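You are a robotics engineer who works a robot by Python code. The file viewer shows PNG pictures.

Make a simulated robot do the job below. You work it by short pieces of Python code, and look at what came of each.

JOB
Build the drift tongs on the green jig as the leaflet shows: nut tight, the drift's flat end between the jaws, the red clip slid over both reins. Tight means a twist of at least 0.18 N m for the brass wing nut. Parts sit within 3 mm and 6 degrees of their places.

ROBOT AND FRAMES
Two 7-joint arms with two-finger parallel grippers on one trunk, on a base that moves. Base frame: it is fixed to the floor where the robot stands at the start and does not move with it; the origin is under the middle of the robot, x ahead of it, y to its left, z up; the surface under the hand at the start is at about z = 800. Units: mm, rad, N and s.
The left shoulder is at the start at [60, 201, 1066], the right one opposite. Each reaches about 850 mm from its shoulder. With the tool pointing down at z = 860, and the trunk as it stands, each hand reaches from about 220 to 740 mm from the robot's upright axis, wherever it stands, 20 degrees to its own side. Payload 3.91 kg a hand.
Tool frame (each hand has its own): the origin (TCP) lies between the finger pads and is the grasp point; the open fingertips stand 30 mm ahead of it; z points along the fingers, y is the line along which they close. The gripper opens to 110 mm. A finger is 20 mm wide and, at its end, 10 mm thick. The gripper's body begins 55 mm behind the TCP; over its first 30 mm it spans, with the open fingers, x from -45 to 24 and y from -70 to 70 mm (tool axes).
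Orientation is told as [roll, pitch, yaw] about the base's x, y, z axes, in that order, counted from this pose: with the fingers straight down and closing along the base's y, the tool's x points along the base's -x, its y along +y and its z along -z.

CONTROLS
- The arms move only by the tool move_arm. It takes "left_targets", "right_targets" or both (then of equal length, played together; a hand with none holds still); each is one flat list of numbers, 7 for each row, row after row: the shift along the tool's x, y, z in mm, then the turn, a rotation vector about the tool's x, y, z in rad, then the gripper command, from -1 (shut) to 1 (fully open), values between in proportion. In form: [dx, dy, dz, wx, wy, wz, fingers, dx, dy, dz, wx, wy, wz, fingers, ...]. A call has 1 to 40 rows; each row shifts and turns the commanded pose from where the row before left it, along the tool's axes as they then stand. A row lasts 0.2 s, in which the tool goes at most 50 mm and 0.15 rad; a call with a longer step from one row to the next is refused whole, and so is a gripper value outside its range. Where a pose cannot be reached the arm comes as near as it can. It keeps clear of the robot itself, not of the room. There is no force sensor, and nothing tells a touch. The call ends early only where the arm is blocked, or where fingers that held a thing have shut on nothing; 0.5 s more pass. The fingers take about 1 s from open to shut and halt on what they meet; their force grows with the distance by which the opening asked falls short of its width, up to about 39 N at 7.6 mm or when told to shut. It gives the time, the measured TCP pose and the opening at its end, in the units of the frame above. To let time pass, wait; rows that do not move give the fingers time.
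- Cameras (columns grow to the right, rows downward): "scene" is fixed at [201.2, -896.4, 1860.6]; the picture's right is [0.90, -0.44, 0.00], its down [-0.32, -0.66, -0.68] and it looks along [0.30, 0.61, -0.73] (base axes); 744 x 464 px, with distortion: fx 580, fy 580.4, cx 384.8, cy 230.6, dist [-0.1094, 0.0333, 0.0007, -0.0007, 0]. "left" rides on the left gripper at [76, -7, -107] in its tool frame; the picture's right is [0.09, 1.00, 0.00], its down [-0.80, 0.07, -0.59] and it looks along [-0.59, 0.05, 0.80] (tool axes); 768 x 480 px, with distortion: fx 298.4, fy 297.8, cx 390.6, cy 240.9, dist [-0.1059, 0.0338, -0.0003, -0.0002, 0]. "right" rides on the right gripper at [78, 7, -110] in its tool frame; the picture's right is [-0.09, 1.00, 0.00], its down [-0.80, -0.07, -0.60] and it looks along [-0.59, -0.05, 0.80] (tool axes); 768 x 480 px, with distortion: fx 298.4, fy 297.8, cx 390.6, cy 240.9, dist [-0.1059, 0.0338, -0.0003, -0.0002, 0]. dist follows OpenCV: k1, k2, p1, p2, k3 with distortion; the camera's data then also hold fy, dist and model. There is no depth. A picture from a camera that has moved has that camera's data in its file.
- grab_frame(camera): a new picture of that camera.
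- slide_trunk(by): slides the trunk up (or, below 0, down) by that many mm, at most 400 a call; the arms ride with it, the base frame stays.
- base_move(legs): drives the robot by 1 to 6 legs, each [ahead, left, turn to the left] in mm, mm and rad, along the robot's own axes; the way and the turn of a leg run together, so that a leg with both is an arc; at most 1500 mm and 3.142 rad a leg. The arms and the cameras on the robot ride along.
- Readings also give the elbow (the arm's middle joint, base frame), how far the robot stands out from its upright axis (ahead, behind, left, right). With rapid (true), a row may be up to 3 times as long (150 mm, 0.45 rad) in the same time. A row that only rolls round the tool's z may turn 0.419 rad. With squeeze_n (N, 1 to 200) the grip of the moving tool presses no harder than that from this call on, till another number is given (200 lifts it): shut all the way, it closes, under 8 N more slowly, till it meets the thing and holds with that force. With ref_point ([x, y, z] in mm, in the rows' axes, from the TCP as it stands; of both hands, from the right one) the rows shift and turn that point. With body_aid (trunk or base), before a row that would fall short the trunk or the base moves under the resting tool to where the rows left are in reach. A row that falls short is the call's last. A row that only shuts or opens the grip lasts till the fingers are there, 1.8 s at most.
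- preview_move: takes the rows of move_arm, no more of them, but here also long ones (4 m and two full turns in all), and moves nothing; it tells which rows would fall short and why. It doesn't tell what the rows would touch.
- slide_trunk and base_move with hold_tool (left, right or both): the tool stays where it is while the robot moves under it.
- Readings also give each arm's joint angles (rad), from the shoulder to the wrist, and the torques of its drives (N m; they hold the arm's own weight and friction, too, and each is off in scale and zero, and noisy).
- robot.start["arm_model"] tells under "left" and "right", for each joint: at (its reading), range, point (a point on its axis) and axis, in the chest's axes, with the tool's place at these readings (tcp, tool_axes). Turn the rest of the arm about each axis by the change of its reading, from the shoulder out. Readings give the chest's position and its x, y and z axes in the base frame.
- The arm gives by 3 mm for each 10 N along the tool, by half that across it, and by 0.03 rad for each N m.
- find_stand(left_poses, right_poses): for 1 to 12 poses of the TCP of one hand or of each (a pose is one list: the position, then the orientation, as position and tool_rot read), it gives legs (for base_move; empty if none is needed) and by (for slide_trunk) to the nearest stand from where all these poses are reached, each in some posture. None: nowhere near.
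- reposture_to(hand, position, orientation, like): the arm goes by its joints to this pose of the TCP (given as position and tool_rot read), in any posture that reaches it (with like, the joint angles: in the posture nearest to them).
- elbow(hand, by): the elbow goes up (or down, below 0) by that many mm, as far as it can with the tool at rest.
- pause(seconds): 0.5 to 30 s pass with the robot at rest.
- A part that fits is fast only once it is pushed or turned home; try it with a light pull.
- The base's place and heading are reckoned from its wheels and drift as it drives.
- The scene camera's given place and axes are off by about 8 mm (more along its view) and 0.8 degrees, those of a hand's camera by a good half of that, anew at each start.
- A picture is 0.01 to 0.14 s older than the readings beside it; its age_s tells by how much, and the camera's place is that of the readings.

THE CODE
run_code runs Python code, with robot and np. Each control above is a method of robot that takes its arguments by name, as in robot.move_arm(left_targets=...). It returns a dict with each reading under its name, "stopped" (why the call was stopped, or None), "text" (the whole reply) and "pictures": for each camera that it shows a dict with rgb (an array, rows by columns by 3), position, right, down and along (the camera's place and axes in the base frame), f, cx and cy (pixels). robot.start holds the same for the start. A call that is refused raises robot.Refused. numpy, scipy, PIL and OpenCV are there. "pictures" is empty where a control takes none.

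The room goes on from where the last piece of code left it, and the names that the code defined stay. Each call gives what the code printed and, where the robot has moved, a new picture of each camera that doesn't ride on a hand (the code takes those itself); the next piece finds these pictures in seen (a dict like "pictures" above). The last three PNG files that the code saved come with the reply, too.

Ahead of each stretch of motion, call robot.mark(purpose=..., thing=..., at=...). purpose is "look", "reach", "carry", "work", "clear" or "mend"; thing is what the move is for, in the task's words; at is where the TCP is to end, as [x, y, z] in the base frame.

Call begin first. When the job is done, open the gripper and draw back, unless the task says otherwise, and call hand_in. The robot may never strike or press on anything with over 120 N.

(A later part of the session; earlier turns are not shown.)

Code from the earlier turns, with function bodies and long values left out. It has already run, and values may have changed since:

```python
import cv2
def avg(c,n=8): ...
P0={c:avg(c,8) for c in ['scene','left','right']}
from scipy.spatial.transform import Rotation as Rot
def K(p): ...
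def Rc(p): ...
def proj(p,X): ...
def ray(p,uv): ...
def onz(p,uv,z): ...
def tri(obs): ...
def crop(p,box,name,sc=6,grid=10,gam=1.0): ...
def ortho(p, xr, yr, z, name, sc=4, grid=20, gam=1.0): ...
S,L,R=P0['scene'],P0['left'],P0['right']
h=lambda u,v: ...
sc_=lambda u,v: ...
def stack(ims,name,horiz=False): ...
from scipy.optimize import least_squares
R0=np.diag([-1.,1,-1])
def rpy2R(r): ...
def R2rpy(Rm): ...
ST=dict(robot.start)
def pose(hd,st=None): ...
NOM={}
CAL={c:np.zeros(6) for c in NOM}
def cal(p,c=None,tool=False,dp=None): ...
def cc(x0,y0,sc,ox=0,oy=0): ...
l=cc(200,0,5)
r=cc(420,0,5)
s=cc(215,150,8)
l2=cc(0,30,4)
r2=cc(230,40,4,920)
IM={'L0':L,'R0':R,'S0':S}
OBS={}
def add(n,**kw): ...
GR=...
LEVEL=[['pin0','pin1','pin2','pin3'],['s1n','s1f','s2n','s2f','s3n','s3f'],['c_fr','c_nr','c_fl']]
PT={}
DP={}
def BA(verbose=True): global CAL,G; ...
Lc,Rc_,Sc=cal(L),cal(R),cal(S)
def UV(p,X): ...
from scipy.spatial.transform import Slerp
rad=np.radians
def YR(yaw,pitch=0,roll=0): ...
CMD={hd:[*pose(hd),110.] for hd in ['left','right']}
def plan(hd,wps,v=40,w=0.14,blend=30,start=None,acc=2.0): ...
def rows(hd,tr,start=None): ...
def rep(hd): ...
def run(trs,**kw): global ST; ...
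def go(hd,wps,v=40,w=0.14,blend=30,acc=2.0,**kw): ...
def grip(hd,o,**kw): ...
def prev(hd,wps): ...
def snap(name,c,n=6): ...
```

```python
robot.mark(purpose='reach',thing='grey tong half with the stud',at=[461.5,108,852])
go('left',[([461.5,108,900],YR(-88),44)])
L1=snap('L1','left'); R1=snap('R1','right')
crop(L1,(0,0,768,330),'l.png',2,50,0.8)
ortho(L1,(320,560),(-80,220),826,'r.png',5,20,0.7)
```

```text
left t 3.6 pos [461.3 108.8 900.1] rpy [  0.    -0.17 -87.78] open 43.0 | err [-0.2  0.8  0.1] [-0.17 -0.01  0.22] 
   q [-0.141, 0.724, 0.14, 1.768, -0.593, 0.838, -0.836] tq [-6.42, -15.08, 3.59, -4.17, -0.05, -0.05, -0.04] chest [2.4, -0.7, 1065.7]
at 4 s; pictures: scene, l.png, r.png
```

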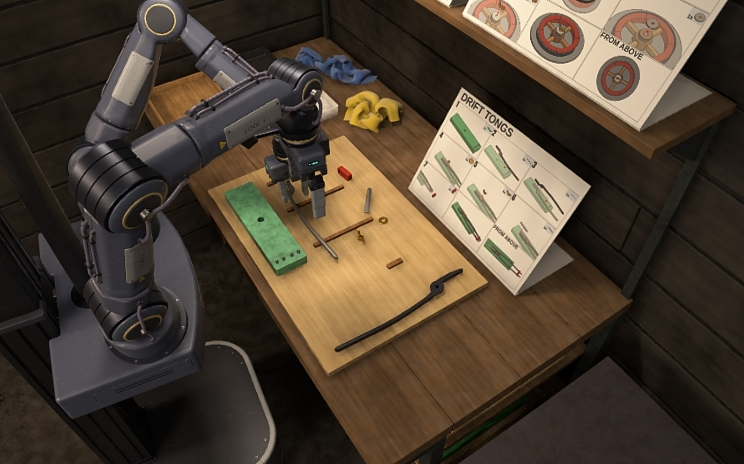

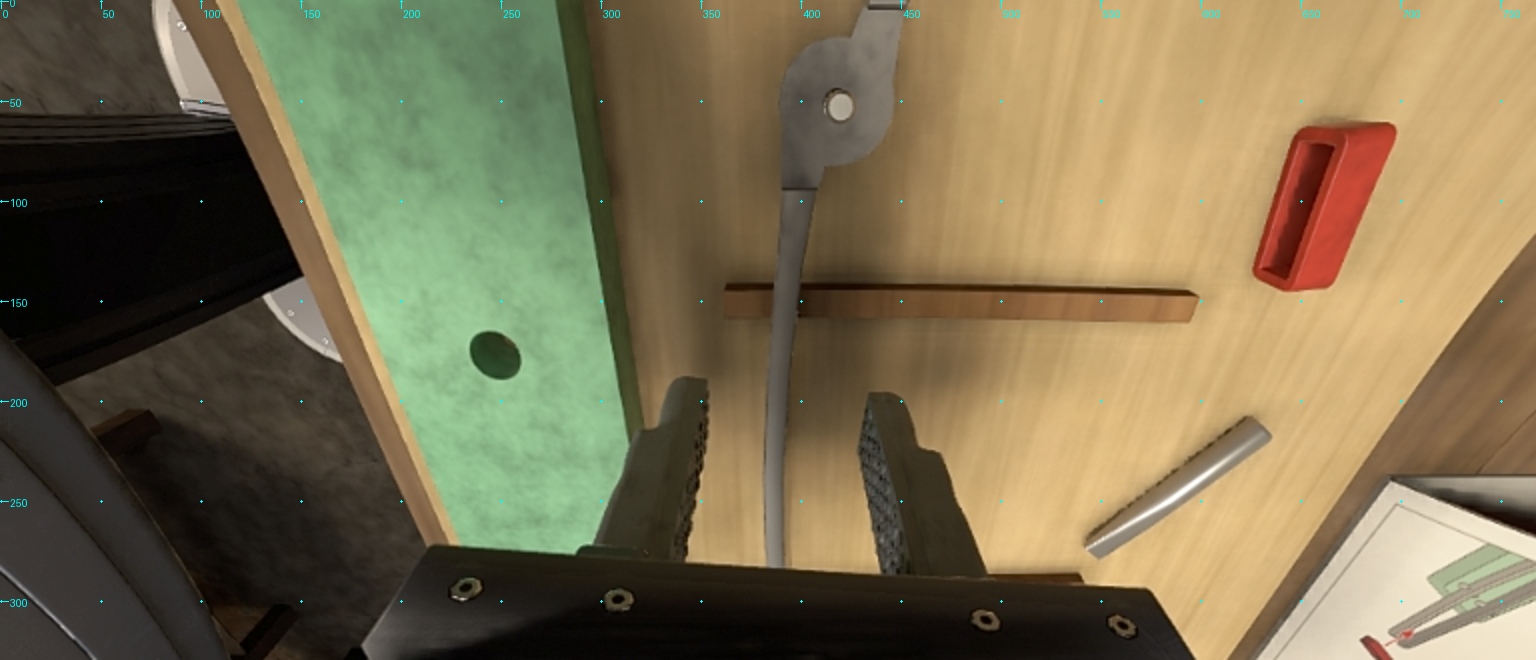

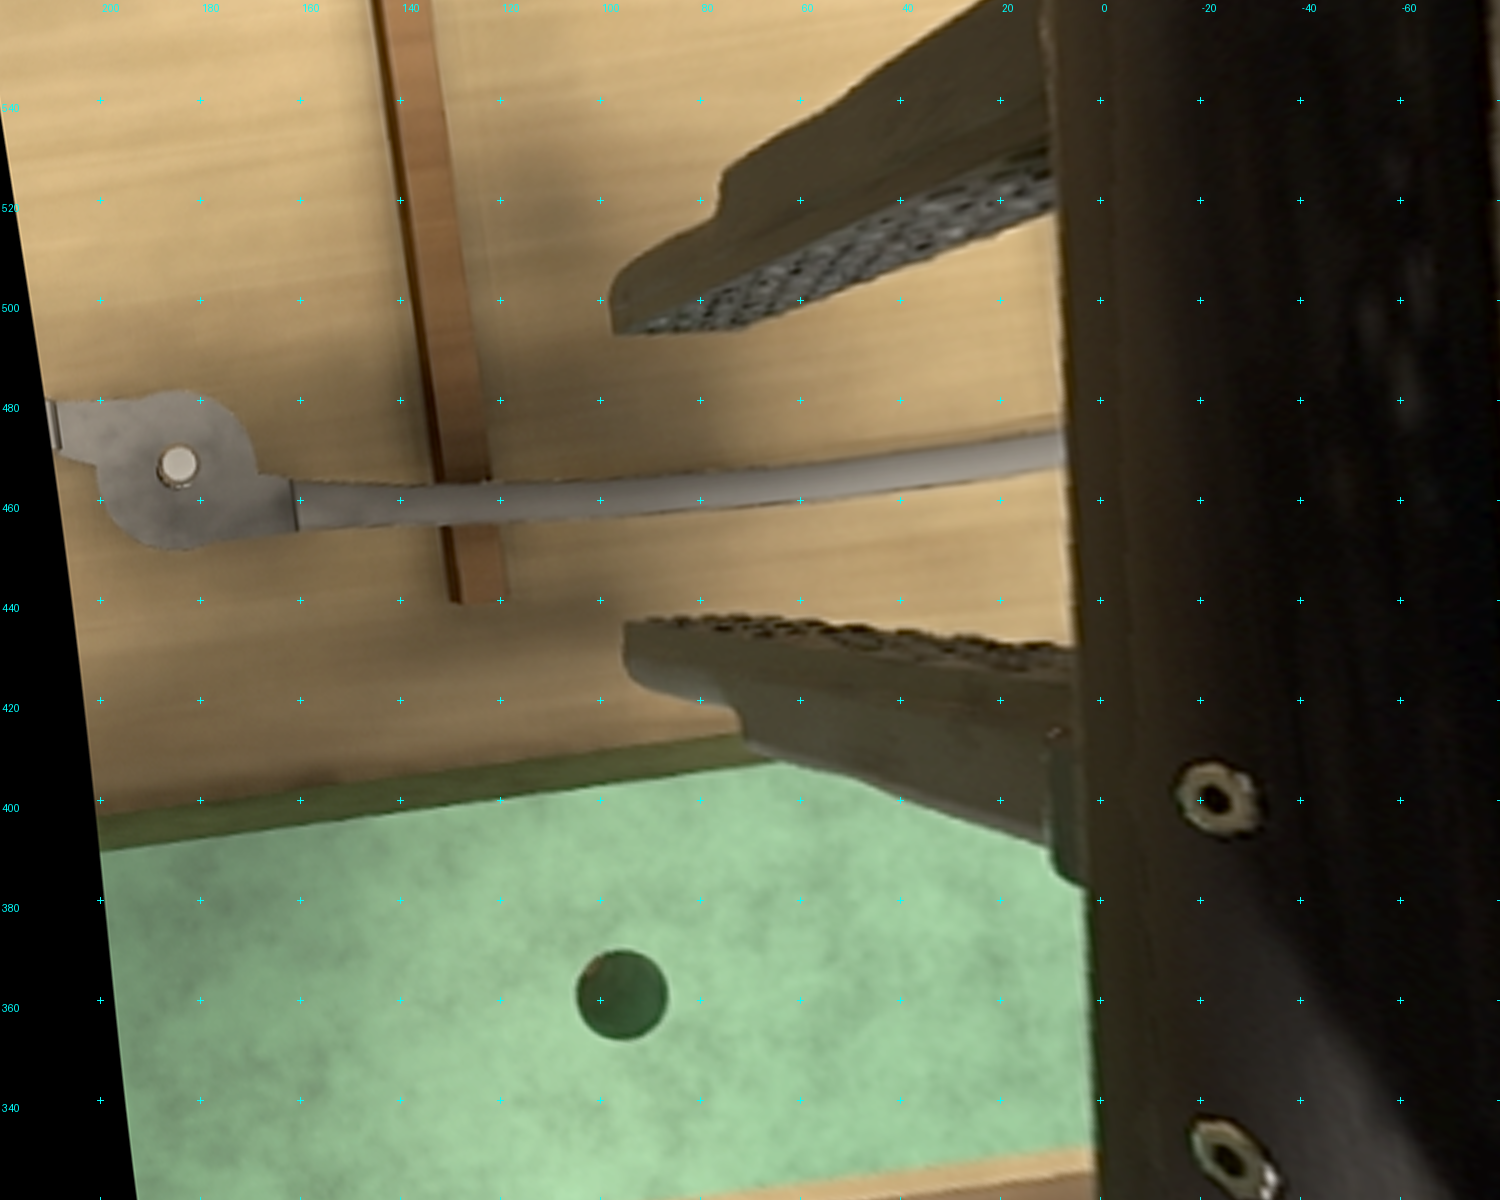

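```python
from scipy.ndimage import map_coordinates, gaussian_filter, gaussian_filter1d
def samp(p,X,ch=None):
    uv=proj(p,X); a=p['rgbf']
    if ch is None: return np.stack([map_coordinates(a[...,k],[uv[...,1],uv[...,0]],order=1,cval=np.nan) for k in range(3)],-1)
    return map_coordinates(a@np.array(ch,float),[uv[...,1],uv[...,0]],order=1,cval=np.nan)
def circ(p,c,r0,dr=2.0,ang=(0,360),it=2):
    c=np.array(c,float)
    for _ in range(it):
        th=rad(np.linspace(*ang,72,endpoint=False)); rr=np.arange(r0-dr,r0+dr,0.05)
        X=c+np.stack([np.outer(np.cos(th),rr),np.outer(np.sin(th),rr),np.zeros((len(th),len(rr)))],-1)
        g=np.linalg.norm(gaussian_filter1d(np.nan_to_num(samp(p,X)),7,axis=1,order=1,mode='nearest'),axis=-1); k=g.argmax(1)
        E=X[np.arange(len(th)),k,:2]
        so=least_squares(lambda x:np.linalg.norm(E-x[:2],axis=1)-x[2],[c[0],c[1],r0],loss='cauchy',f_scale=0.15)
        c[:2]=so.x[:2];r0=so.x[2];dr=min(dr,1.5)
    return c,round(r0,2),round(float(np.median(abs(so.fun))),2)
def patch(p,c,hw,st=0.5):
    a=np.arange(-hw,hw+.01,st);X,Y=np.meshgrid(a,a,indexing='ij')
    v=samp(p,np.stack([X+c[0],Y+c[1],0*X+c[2]],-1),[.3,.5,.2])
    if np.isnan(v).any(): return None
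    v=np.log(v+5); return (gaussian_filter(v,1.6)-gaussian_filter(v,8)).astype(np.float32)
def match(pa,pb,c,hw=11,sr=4,thr=0.9):
    A=patch(pa,c,hw+sr);B=patch(pb,c,hw+sr)
    if A is None or B is None: return None
    n=int(sr*2);m=cv2.matchTemplate(B,A[n:-n,n:-n],cv2.TM_CCOEFF_NORMED);i,j=np.unravel_index(m.argmax(),m.shape)
    if m[i,j]<thr or min(i,j)==0 or max(i,j)==2*n: return None
    H=np.array([[m[i+1,j]+m[i-1,j]-2*m[i,j],(m[i+1,j+1]+m[i-1,j-1]-m[i+1,j-1]-m[i-1,j+1])/4],[0,m[i,j+1]+m[i,j-1]-2*m[i,j]]]);H[1,0]=H[0,1]
    ev=np.linalg.eigvalsh(-H)
    if ev[0]<0.25*ev[1]: return None
    d=-np.linalg.solve(H,[(m[i+1,j]-m[i-1,j])/2,(m[i,j+1]-m[i,j-1])/2])
    return c+np.r_[(np.array([i,j])-n+d)*.5,0]
ja=rad(97.7);JU=np.array([np.cos(ja),np.sin(ja),0]);JV=np.array([np.sin(ja),-np.cos(ja),0])
JG=[(a,b) for a in range(-110,131,30) for b in(-22,22)]
JREF={'_j%d'%i:proj(cal(L),PT['hole']+a*JU+b*JV) for i,(a,b) in enumerate(JG)}
LEVEL.append(list(JREF)+['hole'])
def jigmatch(k):
    o=[]
    for n,uv in JREF.items():
        c=onz(cal(L),uv,PT['hole'][2]); m=match(cal(L),cal(IM[k]),c)
        if m is not None: add(n,**{'L0':uv,k:proj(cal(IM[k]),m)}); o.append(m-c)
    print(k,len(o),np.mean(o,0) if o else '',np.std(o,0) if o else '')
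for k in ['L1','R0','S0']: jigmatch(k)
for k in ['L0','L1','R0']:
    q=cal(IM[k]); c=circ(q,PT['hole'],8.5); print(k,c); add('hole',**{k:proj(q,c[0])})
stack([crop(L1,(350,10,470,180),None,7,10,0.7),crop(L1,(580,50,705,180),None,7,10,0.7)],'l.png',True)
crop(L1,(530,195,768,440),'r.png',6,20,0.8)
```

```text
L1 9 [-0.51 -0.79  0.  ] [0.16 0.13 0.  ]
R0 11 [ 0.22 -0.22  0.  ] [0.09 0.05 0.  ]
S0 6 [-1.05 -0.11  0.  ] [0.15 0.21 0.  ]
L0 (array([366.6 , 101.84, 837.4 ]), np.float64(8.66), 0.11)
L1 (array([366.25, 101.3 , 837.4 ]), np.float64(8.64), 0.06)
R0 (array([366.8 , 101.51, 837.4 ]), np.float64(8.37), 0.11)
at 4 s; pictures: l.png, r.png
```

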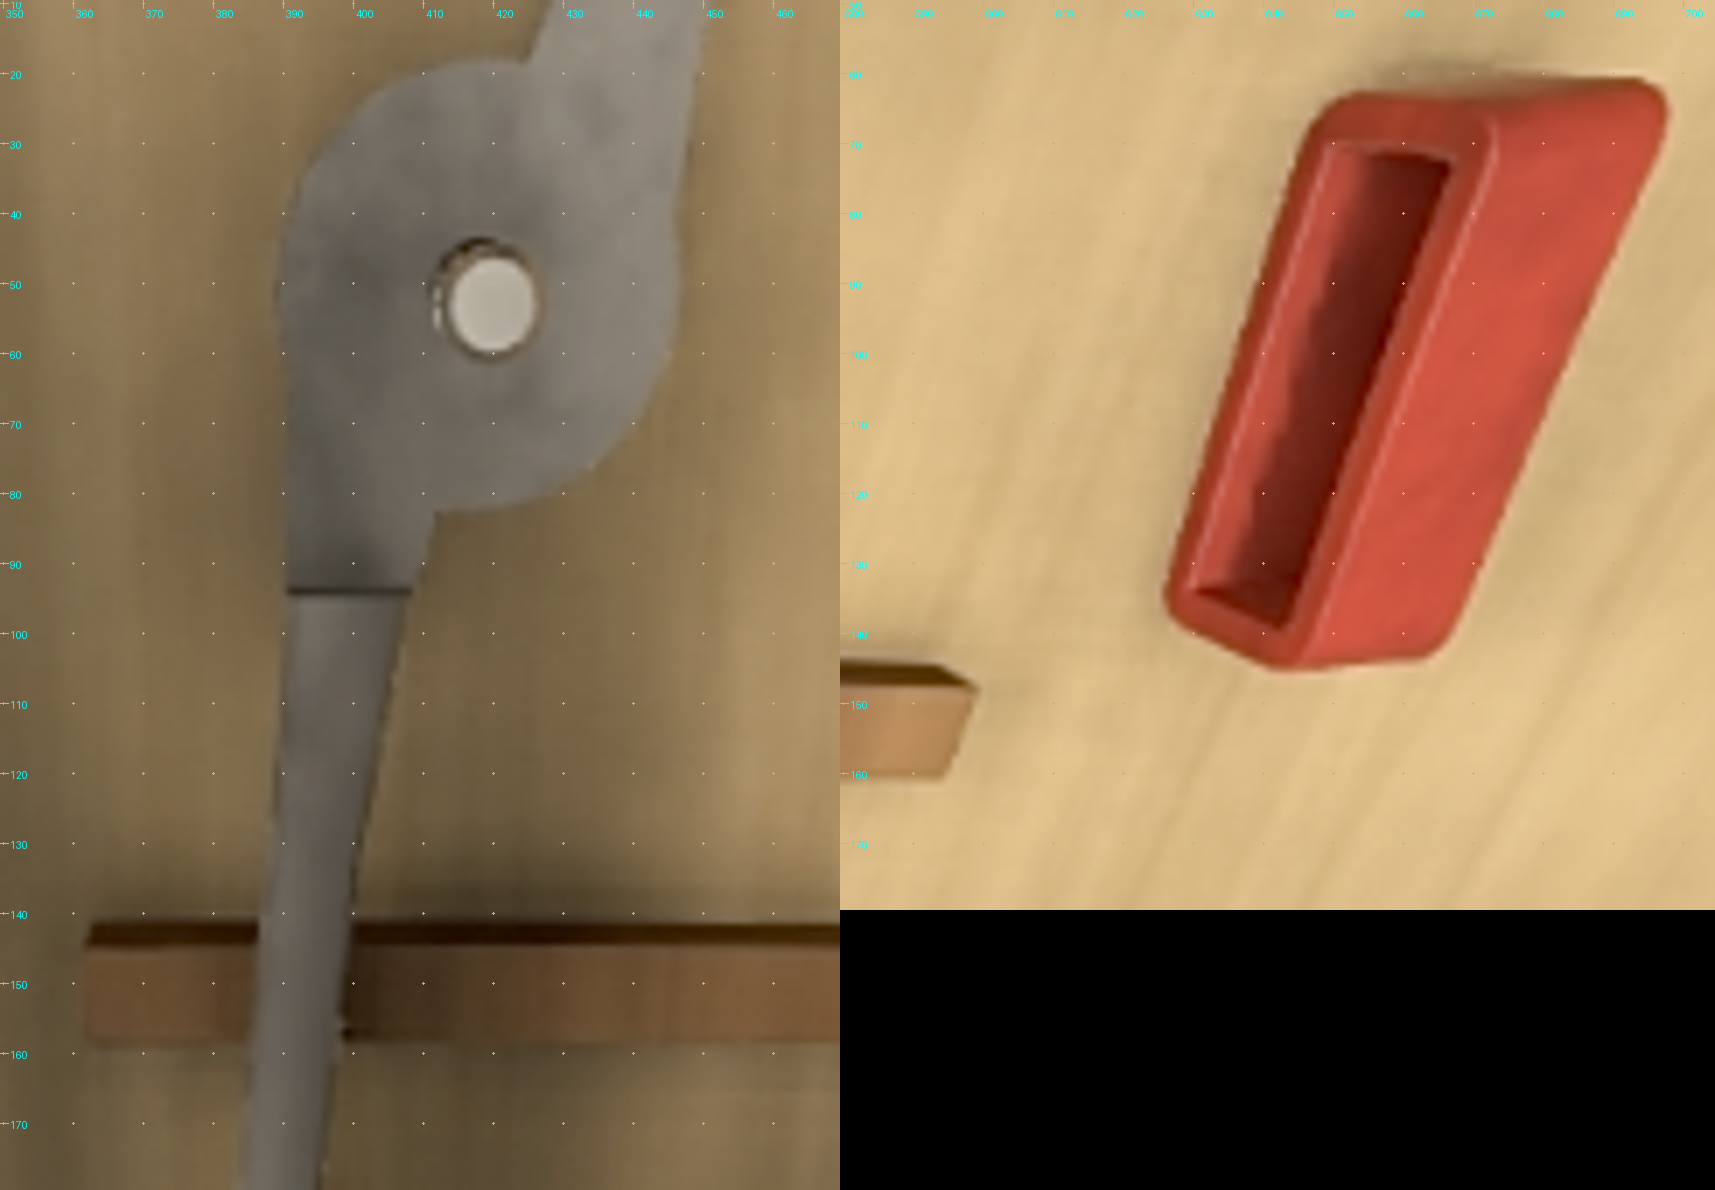

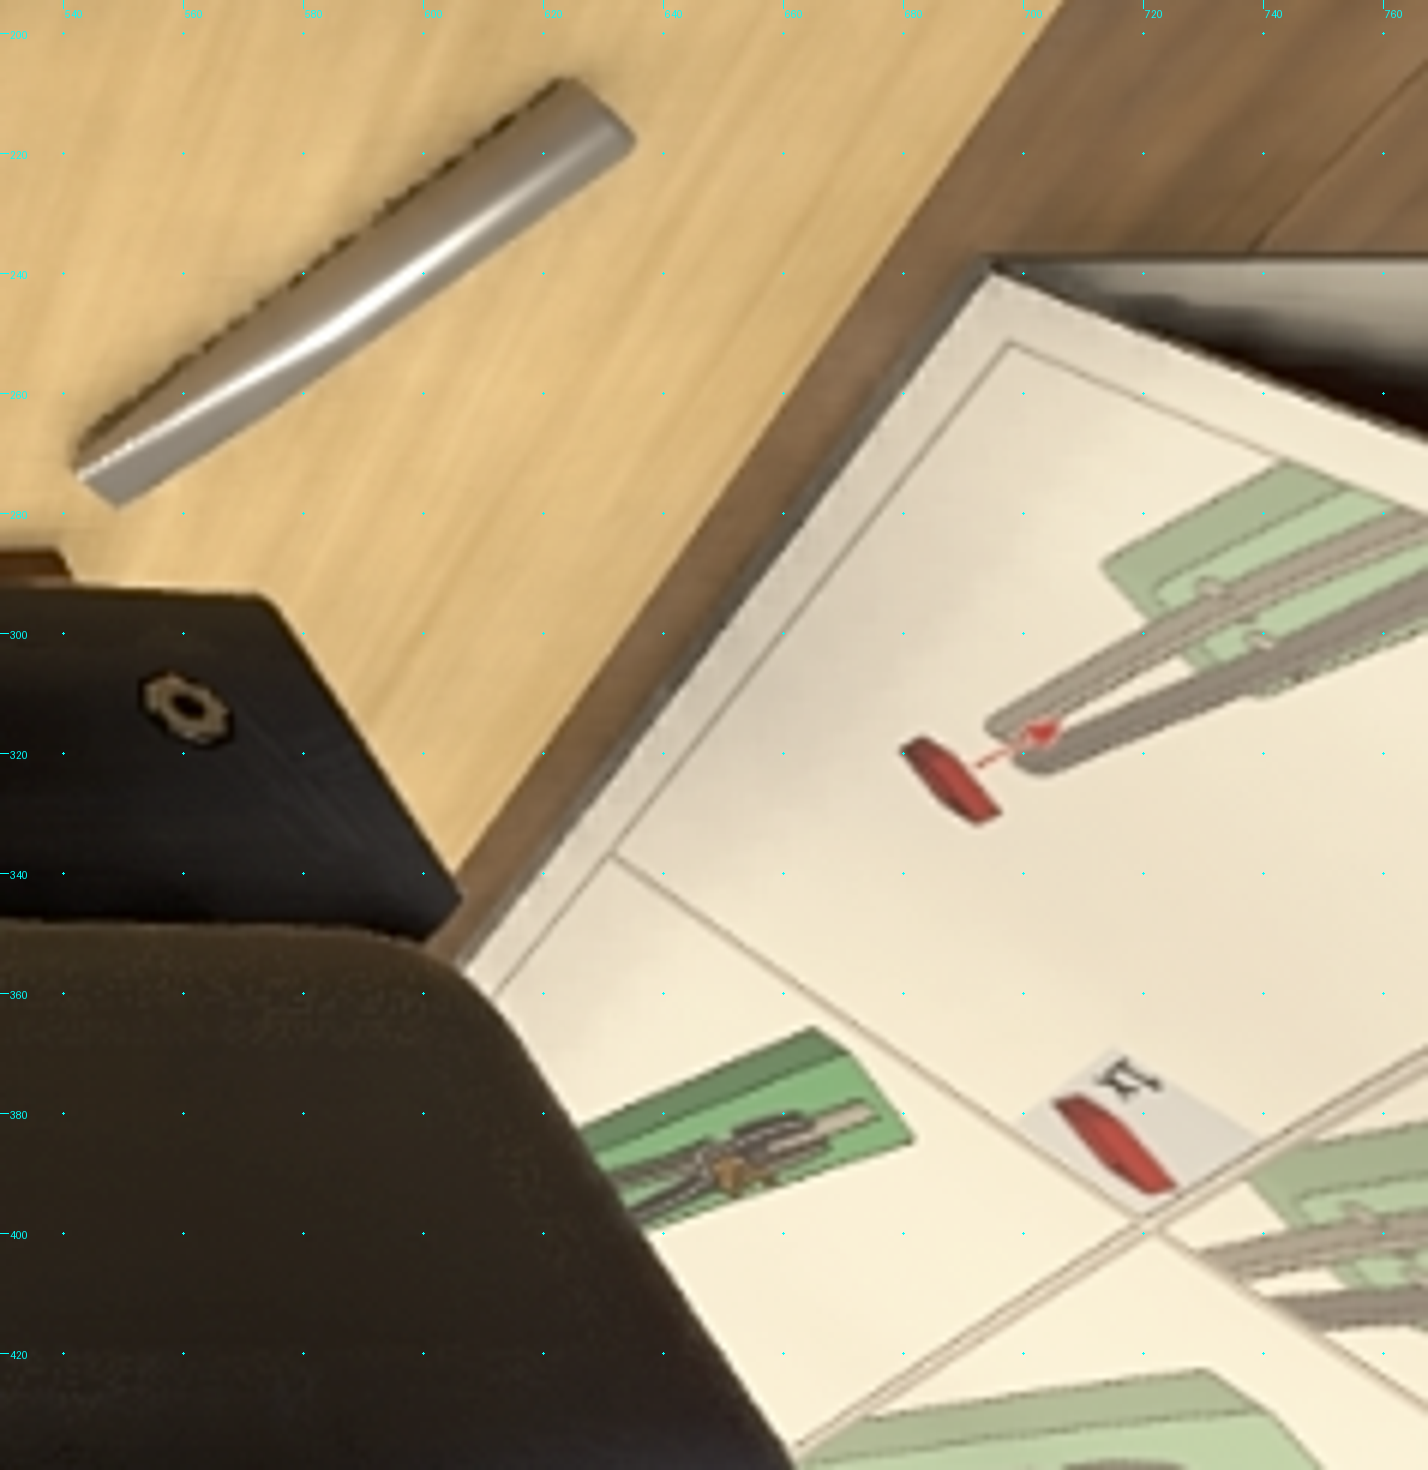

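```python
a=cc(350,10,7);b=cc(580,50,7,840)
add('s2n',L1=a(86,994));add('s2f',L1=b(962,733))
add('stud0',L1=a(492,305),L0=l(1206,785),R0=r(1085,571),S0=s(586,274))
BA()
L1=cal(IM['L1']);Lc,Rc_,Sc=cal(L),cal(R),cal(S)
def edges(p,c,d,hw,z=None,sig=6):
    c=np.array(c,float);d=np.array(d,float);t=np.arange(-hw,hw,0.05);n=np.array([-d[1],d[0],0])
    v=np.mean([samp(p,c+np.outer(t,d)+k*n) for k in np.linspace(-1.5,1.5,7)],0)
    g=np.linalg.norm(gaussian_filter1d(v,sig,axis=0,order=1,mode='nearest'),axis=-1);m=len(t)//2
    return t[g[:m].argmax()],t[m+g[m:].argmax()]
for y in [155,140,112,100,90,70,50,30,10,-30,-60,-75]:
    x0=np.interp(y,[-84,0,70,120,160],[489,474,463.5,460,460])
    o=[]
    for q in ([L1,Lc] if y>15 else [Lc]):
        e=edges(q,[x0,y,827],[1,0,0],8);o+=[x0+np.mean(e),e[1]-e[0]]
    print(y,np.array(o))
print(circ(L1,[465.6,184.3,826],16,ang=(100,170)),circ(L1,[465.6,184.3,826],16))
```

```text
left [ 0.14 -0.19  0.13  0.15  0.03  0.07 -0.15 -0.11] [-0.03 -0.13  0.13  0.01 -0.05  0.04  0.07  0.2 ] [0.48 0.05 0.08 0.05]
right [ 0.28  0.28  0.09  0.21  0.01 -0.04 -0.15  0.1 ] [-0.08 -0.08  0.05  0.14  0.19  0.19 -0.17 -0.34] [ 0.02  0.47 -0.08  0.05]
L0 rms 0.17 []
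L1 rms 0.1 []
R0 rms 0.23 []
S0 rms 0.33 []
left [  6.11  -1.04 -10.25] [ 0.05  0.45 -0.04] sd [0.49 0.22 0.8 ] [0.07 0.1  0.08]
right [-7.7  -0.04 12.02] [-0.18 -0.19  0.18] sd [0.41 0.15 0.75] [0.05 0.1  0.07]
scene [ 4.54 -1.89 -1.6 ] [-0.58 -0.14 -0.15] sd [4.48 3.35 4.77] [0.17 0.2  0.12]
G [  9.53  29.99  55.11  23.69  24.58  44.81 -63.3 ]
hole [366.41 101.68 838.34] [0.42 0.39 0.85]
pin0 [358.02 -45.64 846.71] [0.49 0.49 0.94]
pin1 [375.16 -43.3  846.7 ] [0.49 0.49 0.94]
pin2 [395.73 -40.34 846.67] [0.5  0.48 0.94]
pin3 [412.54 -37.99 846.66] [0.51 0.49 0.95]
s1n [457.62 -16.67 820.22] [0.56 0.59 1.  ]
s1f [619.6    3.58 820.31] [0.81 0.67 1.01]
s2n [439.09 121.12 820.21] [0.4  0.41 0.99]
s2f [601.95 142.92 820.3 ] [0.66 0.5  1.  ]
s3n [423.49 234.53 820.24] [0.54 0.67 1.01]
s3f [586.3  256.78 820.24] [0.82 0.85 1.01]
washer [642.47 -11.72 815.2 ] [1.08 0.67 1.58]
bn [ 585.87 -150.44  820.38] [0.91 0.71 1.43]
bf [ 623.75 -145.84  821.67] [1.   0.72 1.45]
boss2 [ 657.72 -254.64  825.6 ] [1.13 0.91 1.46]
c_fr [ 774.38 -286.28  811.9 ] [1.5  1.06 1.47]
c_nr [ 360.9  -341.07  811.91] [0.8  0.93 1.47]
c_fl [691.22 347.49 811.9 ] [1.48 1.96 1.49]
stud0 [465.81 184.85 840.82] [0.39 0.44 1.22]
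155 [458.7    9.9  460.97   8.95]
140 [459.02   8.25 460.52   7.65]
112 [459.83   8.15 459.23   2.65]
100 [459.75   7.2  462.62   7.65]
90 [460.35   7.3  463.45   7.6 ]
70 [462.52   8.55 465.05   7.6 ]
50 [464.32   8.55 466.57   7.55]
30 [466.95   8.6  469.27   7.65]
10 [473.15   7.7 ]
-30 [480.26   6.7 ]
-60 [483.44  11.95]
-75 [487.57  10.55]
(array([465.9 , 184.66, 826.  ]), np.float64(16.18), 0.13) (array([465.79, 184.85, 826.  ]), np.float64(16.03), 0.17)
at 4 s; pictures: none, as the robot has not moved
```

```python
robot.mark(purpose='reach',thing='grey tong half with the stud',at=[460,108,852])
go('left',[([460.1,108,852],YR(-87.4),28)],v=25)
grip('left',0)
L2=snap('L2','left'); R2=snap('R2','right')
crop(L2,(200,0,600,300),'l.png',4,20,0.7)
```

```text
left t 4.7 pos [459.8 108.8 852.6] rpy [ -0.34  -0.06 -87.26] open 28.5 | err [-0.3  0.8  0.6] [-0.07  0.34  0.14] 
   q [-0.136, 0.827, 0.094, 1.777, -0.642, 0.726, -0.794] tq [-6.72, -14.89, 2.75, -3.26, -0.09, -0.1, 0.03] chest [2.5, -0.7, 1065.7]
left t 5.5 pos [459.5 108.6 852.6] rpy [ -0.17   0.4  -87.32] open 7.7 | err [-0.6  0.6  0.6] [0.39 0.19 0.08] 
   q [-0.147, 0.827, 0.087, 1.78, -0.649, 0.726, -0.782] tq [-6.31, -14.85, 3.1, -3.47, -0.09, -0.23, -0.06] chest [2.3, -0.7, 1065.7]
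at 6 s; pictures: scene, l.png
```

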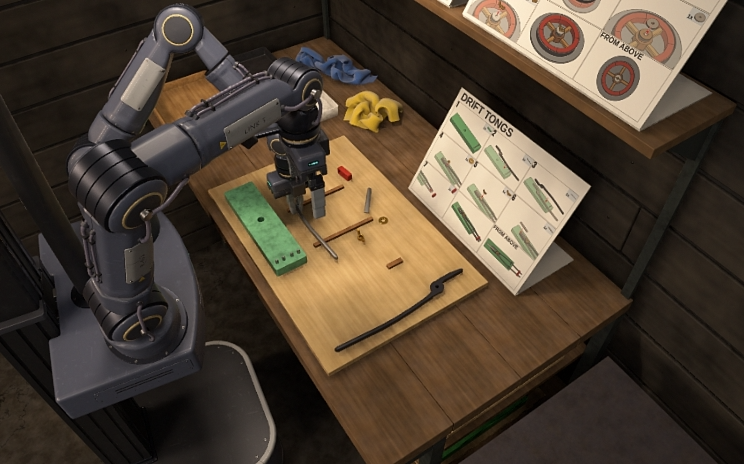

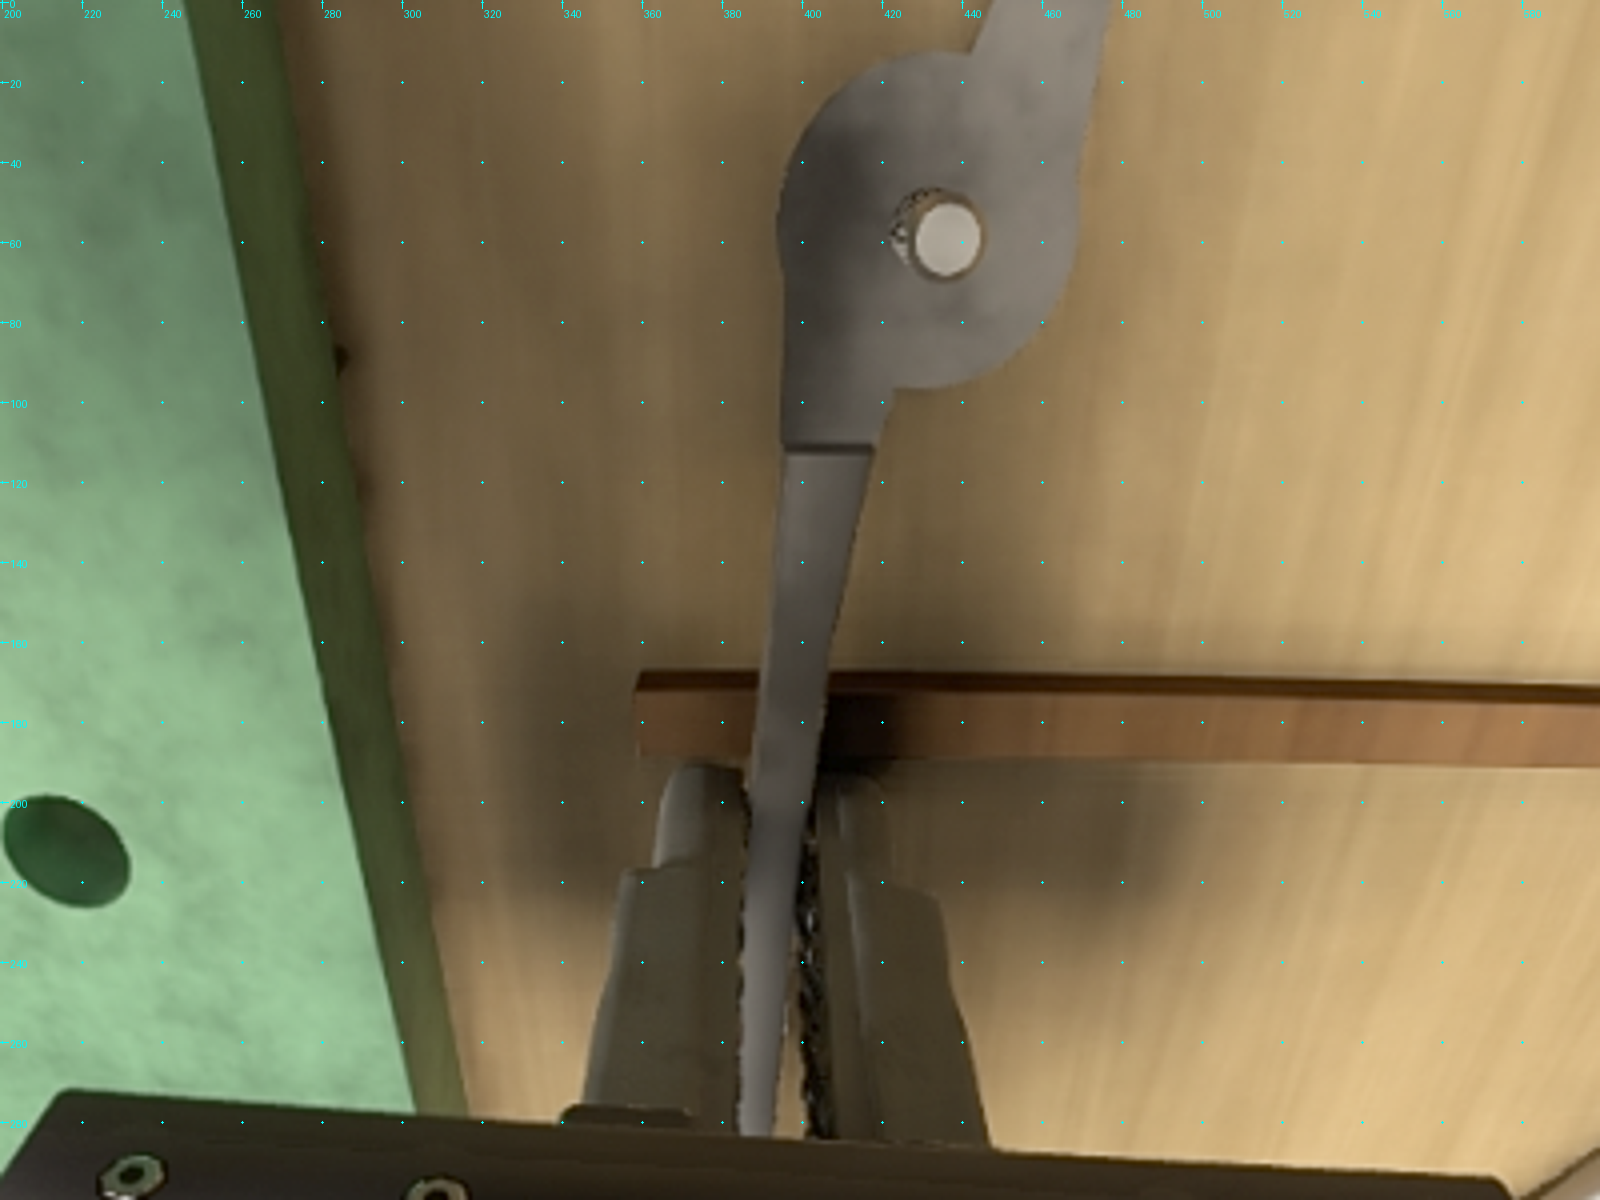

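```python
c=circ(L2,[465.8,184.8,826],16);print(c, circ(L2,[465.8,184.8,840.8],3,1))
tp,tR=pose('left'); pivL=tR.T@(c[0]-tp); print(pivL)
for q in (cal(IM['R1']),R2):
    print([ (y,round(x0+np.mean(edges(q,[x0,y,829],[1,0,0],8)),2)) for x0,y in [(466,38),(473,0),(484,-60)]])
tgt=CMD['left'][0]+np.r_[(PT['hole']-c[0])[:2],0]; print(tgt)
robot.mark(purpose='carry',thing='grey tong half with the stud',at=[tgt[0],tgt[1],870])
go('left',[([460.1,108,902],None,None),([tgt[0],tgt[1],902],None,None),([tgt[0],tgt[1],886],None,None)],v=28,blend=15)
L3=snap('L3','left'); R3=snap('R3','right')
crop(L3,(200,0,600,300),'l.png',4,20,0.7)
crop(R3,(380,0,720,160),'r.png',5,20,0.7)
```

```text
(array([465.47, 185.47, 826.  ]), np.float64(16.04), 0.08) (array([465.64, 185.4 , 840.8 ]), np.float64(3.03), 0.01)
[76.32  9.64 27.11]
[(38, np.float64(466.52)), (0, np.float64(472.6)), (-60, np.float64(486.15))]
[(38, np.float64(465.95)), (0, np.float64(472.55)), (-60, np.float64(485.87))]
[361.04  24.21 852.  ]
left t 7.7 pos [359.9  24.2 887.7] rpy [ -0.23   0.23 -87.32] open 7.6 | err [-1.14 -0.01  1.7 ] [0.22 0.24 0.08] 
   q [-0.435, 0.735, 0.122, 2.011, -0.63, 0.693, -0.442] tq [-5.21, -13.95, 3.44, -4.39, -0.05, 0.01, -0.11] chest [2.4, -0.9, 1065.7]
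at 8 s; pictures: scene, l.png, r.png
```

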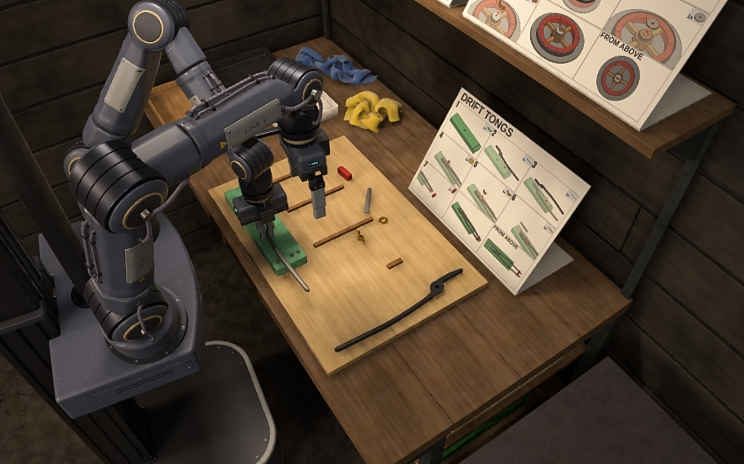

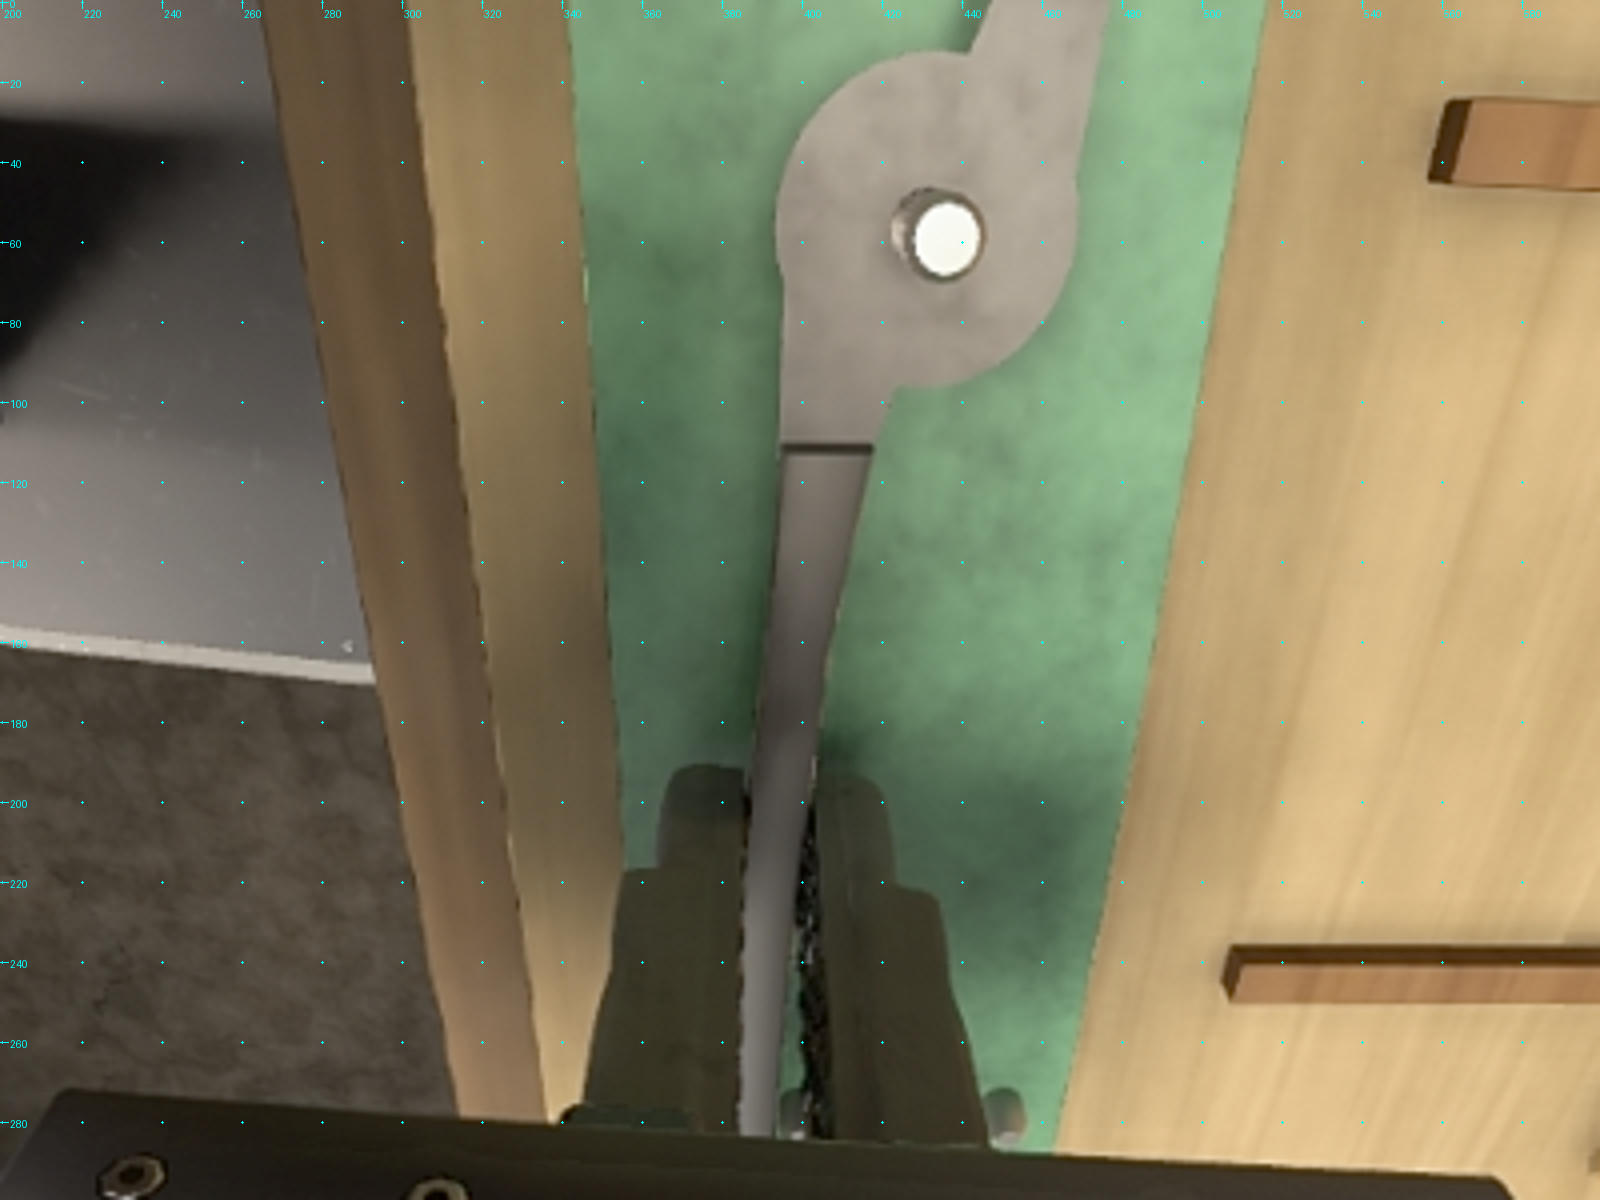

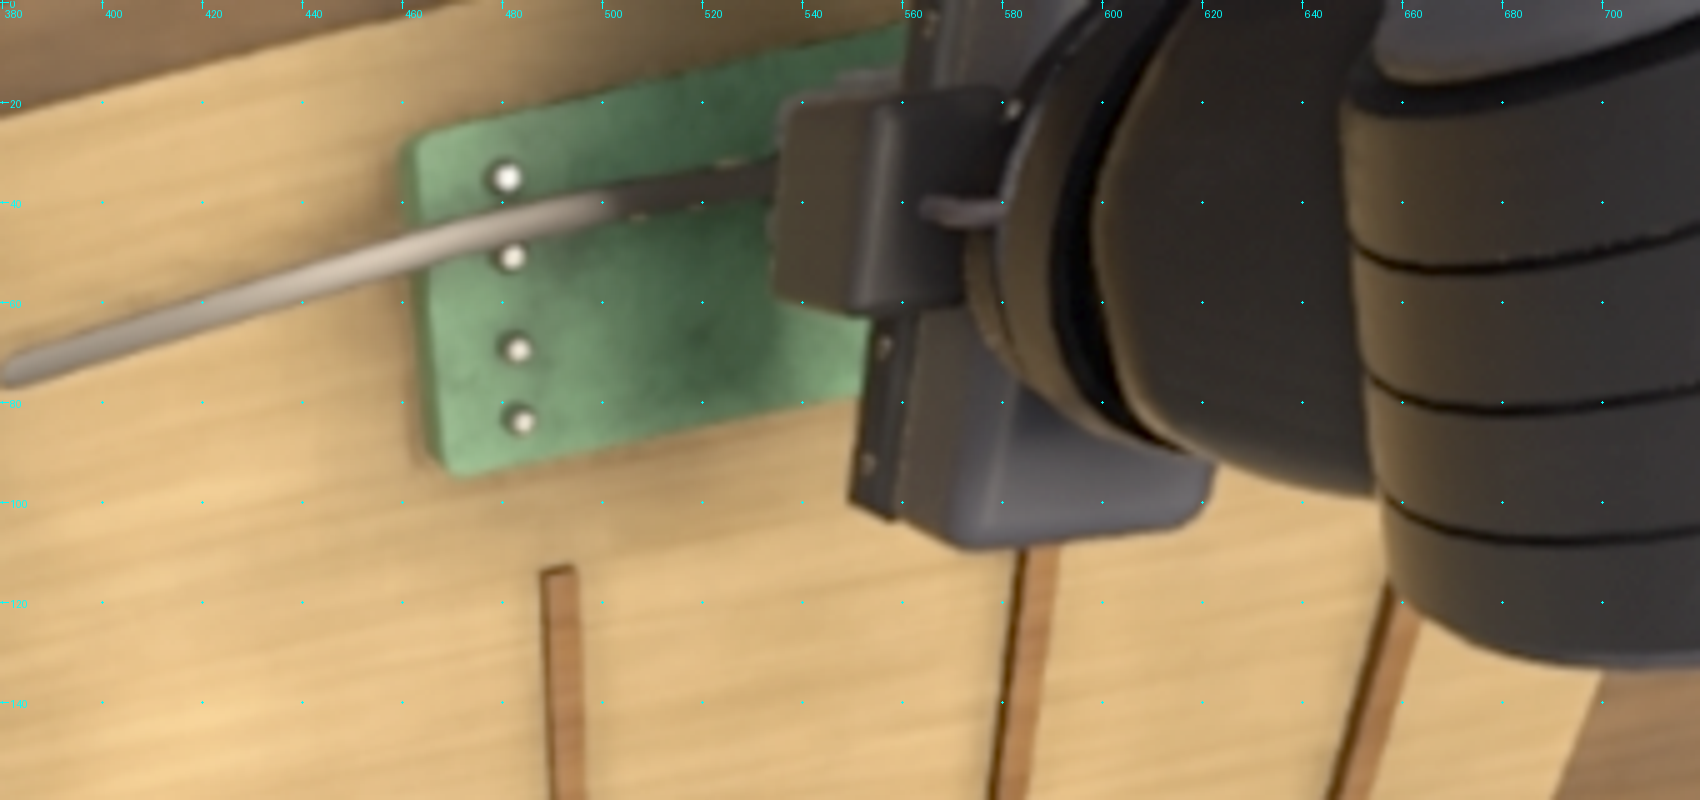

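```python
def jigoff(q,ref=None,pts=None,thr=0.85):
    ref=ref or cal(L); o=[]
    for a_ in range(-130,131,15):
        for b_ in (-24,-12,0,12,24):
            c=PT['hole']+a_*JU+b_*JV; m=match(ref,q,c,9,4,thr)
            if m is not None: o.append(np.r_[a_,b_,(m-c)[:2]])
    return np.array(o)
o=jigoff(L3);print(o)
h0=onz(cal(L),OBS['hole']['L0'],PT['hole'][2]);print('hole in L0',h0)
tp,tR=pose('left');pv=tp+tR@pivL;print(pv,circ(L3,pv,16))
print(366.6+np.mean(edges(R3,[366.6,-30,864],[1,0,0],8)),366.6+np.mean(edges(R3,[366.6,-58,864],[1,0,0],8)))
```

```text
[[-55.    12.    -0.44  -0.22]
 [-55.    24.    -0.47  -0.1 ]
 [-40.    12.    -0.53  -0.13]
 [-40.    24.    -0.65  -0.23]]
hole in L0 [366.34 101.69 838.34]
[365.85 100.99 860.86] (array([365.71, 100.97, 860.86]), np.float64(15.97), 0.06)
365.775 366.45
at 8 s; pictures: none, as the robot has not moved
```

```python
go('left',[(CMD['left'][0]+[0.3,0.5,-16.8],None,None)],v=8)
L4=snap('L4','left'); R4=snap('R4','right')
tp,tR=pose('left');pv=tp+tR@pivL;print(pv,circ(L4,pv,16)); print(jigoff(L4))
crop(L4,(200,0,600,300),'l.png',3,20,0.7)
crop(R4,(360,0,720,160),'r.png',4,20,0.7)
```

```text
left t 9.0 pos [361.1  23.9 870.4] rpy [ -0.23   0.34 -87.38] open 7.6 | err [-0.24 -0.81  1.2 ] [0.33 0.24 0.02] 
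   q [-0.436, 0.78, 0.099, 2.011, -0.656, 0.648, -0.426] tq [-5.3, -14.16, 3.68, -4.62, -0.05, -0.14, 0.02] chest [2.2, -1.0, 1065.7]
[367.12 100.73 843.71] (array([367.  , 100.77, 843.71]), np.float64(15.97), 0.07)
[[-55.    12.     0.16  -0.63]
 [-55.    24.     0.1   -0.48]
 [-40.    12.     0.13  -0.58]
 [-40.    24.    -0.2   -0.61]]
at 9 s; pictures: scene, l.png, r.png
```

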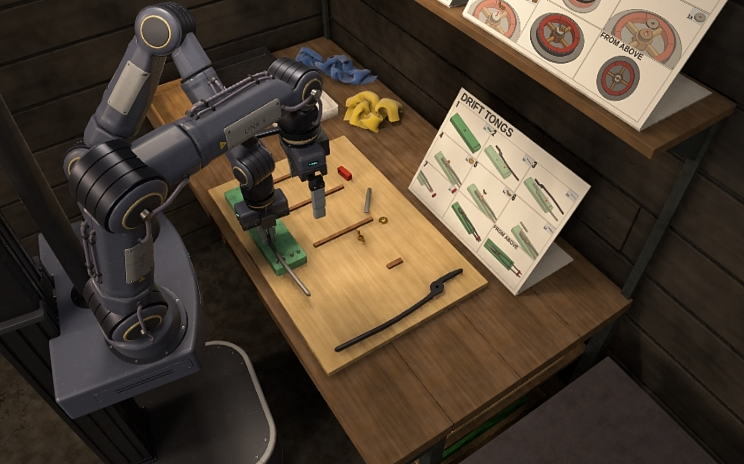

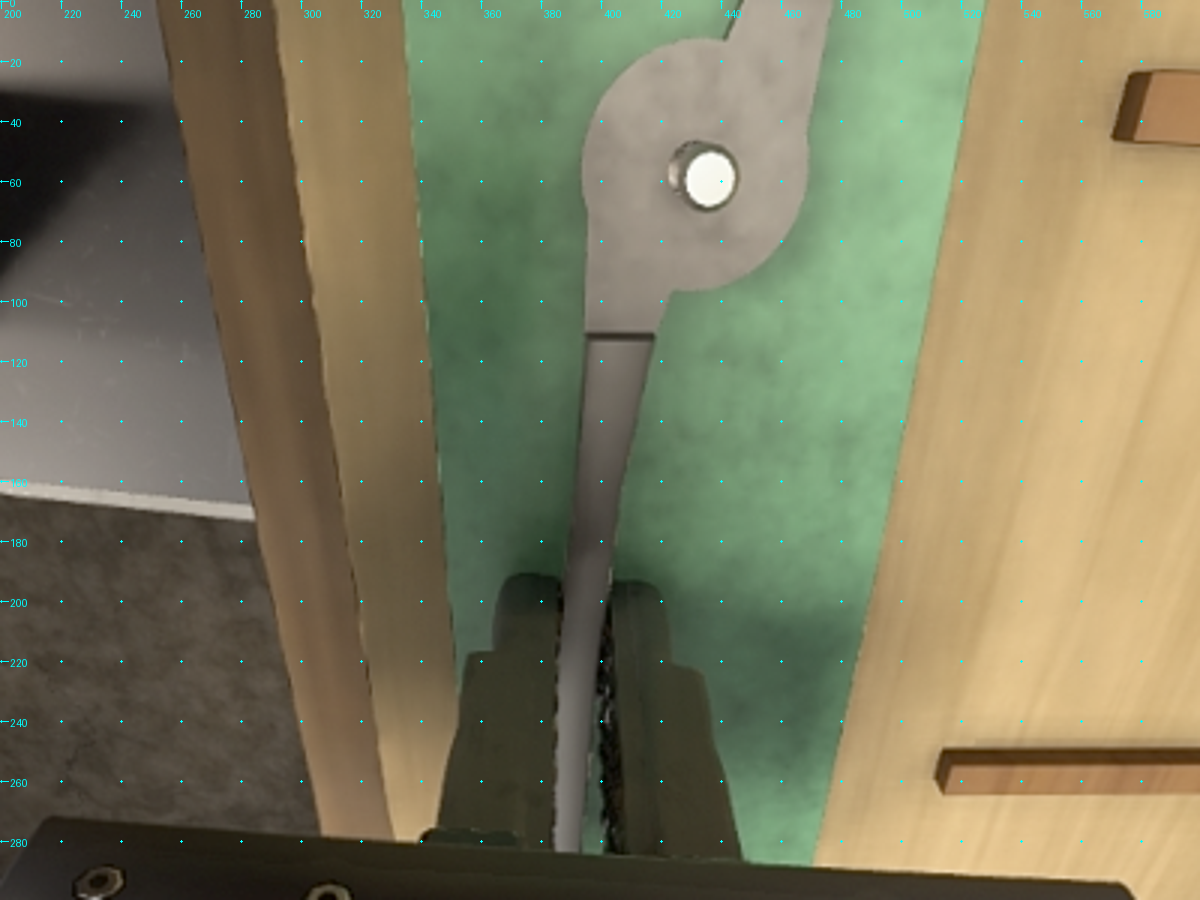

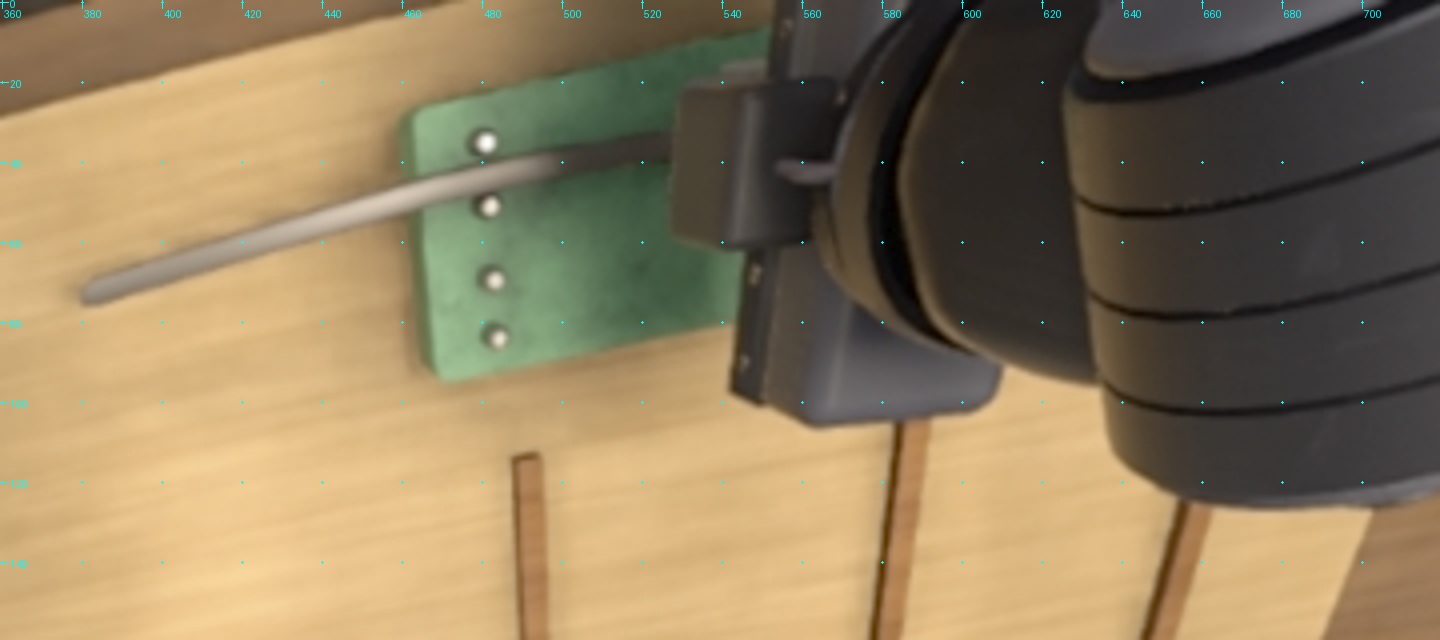

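```python
AM=robot.start['arm_model']
def jac(hd,st):
    m=AM[hd];q=np.array(st[hd+'_joint angles'])-m['at'];Rm=np.eye(3);t=np.zeros(3);A=[];Pp=[]
    for i in range(7):
        a=Rm@np.array(m['axis'][i]);p=Rm@np.array(m['point'][i])+t;A.append(a);Pp.append(p)
        Q=Rot.from_rotvec(a*q[i]).as_matrix();Rm=Q@Rm;t=Q@(t-p)+p
    tcp=Rm@np.array(m['tcp'])+t
    return np.array([np.r_[np.cross(a,(tcp-p)/1000),a] for a,p in zip(A,Pp)])
def force(hd,ref,st=None):
    st=st or ST;J=jac(hd,st);d=np.array(st[hd+'_joint torques'])-ref[hd+'_joint torques'];w=1/np.array([.4,.4,.4,.3,.1,.1,.1])
    F=-np.linalg.lstsq(J[:,:3]*w[:,None],d*w,rcond=None)[0];print('   F on hand ~',F,'dtq',d);return F
ref=ST
robot.mark(purpose='work',thing='grey tong half, pressed home on the jig',at=[361.3,24.5,869])
go('left',[(CMD['left'][0]+[-0.3,0.3,-2.2],None,None)],v=8);force('left',ref)
L5=snap('L5','left')
tp,tR=pose('left');pv=tp+tR@pivL;print(pv,circ(L5,pv,16)); print(jigoff(L5))
```

```text
left t 9.3 pos [361.   23.9 870.3] rpy [ -0.11   0.23 -87.38] open 7.6 | err [-0.04 -1.11  3.3 ] [0.22 0.12 0.02] 
   q [-0.438, 0.78, 0.098, 2.012, -0.66, 0.642, -0.422] tq [-5.44, -11.08, 2.42, -3.15, -0.17, -0.45, 0.06] chest [1.9, -0.9, 1065.8]
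   F on hand ~ [-0.6   1.07 10.25] dtq [-0.14  3.08 -1.26  1.47 -0.12 -0.31  0.04]
[367.08 100.68 843.48] (array([366.96, 100.69, 843.48]), np.float64(15.97), 0.05)
[[-55.    12.     0.14  -0.66]
 [-55.    24.    -0.1   -0.48]
 [-40.    12.    -0.03  -0.64]
 [-40.    24.    -0.29  -0.69]]
at 9 s; pictures: scene
```

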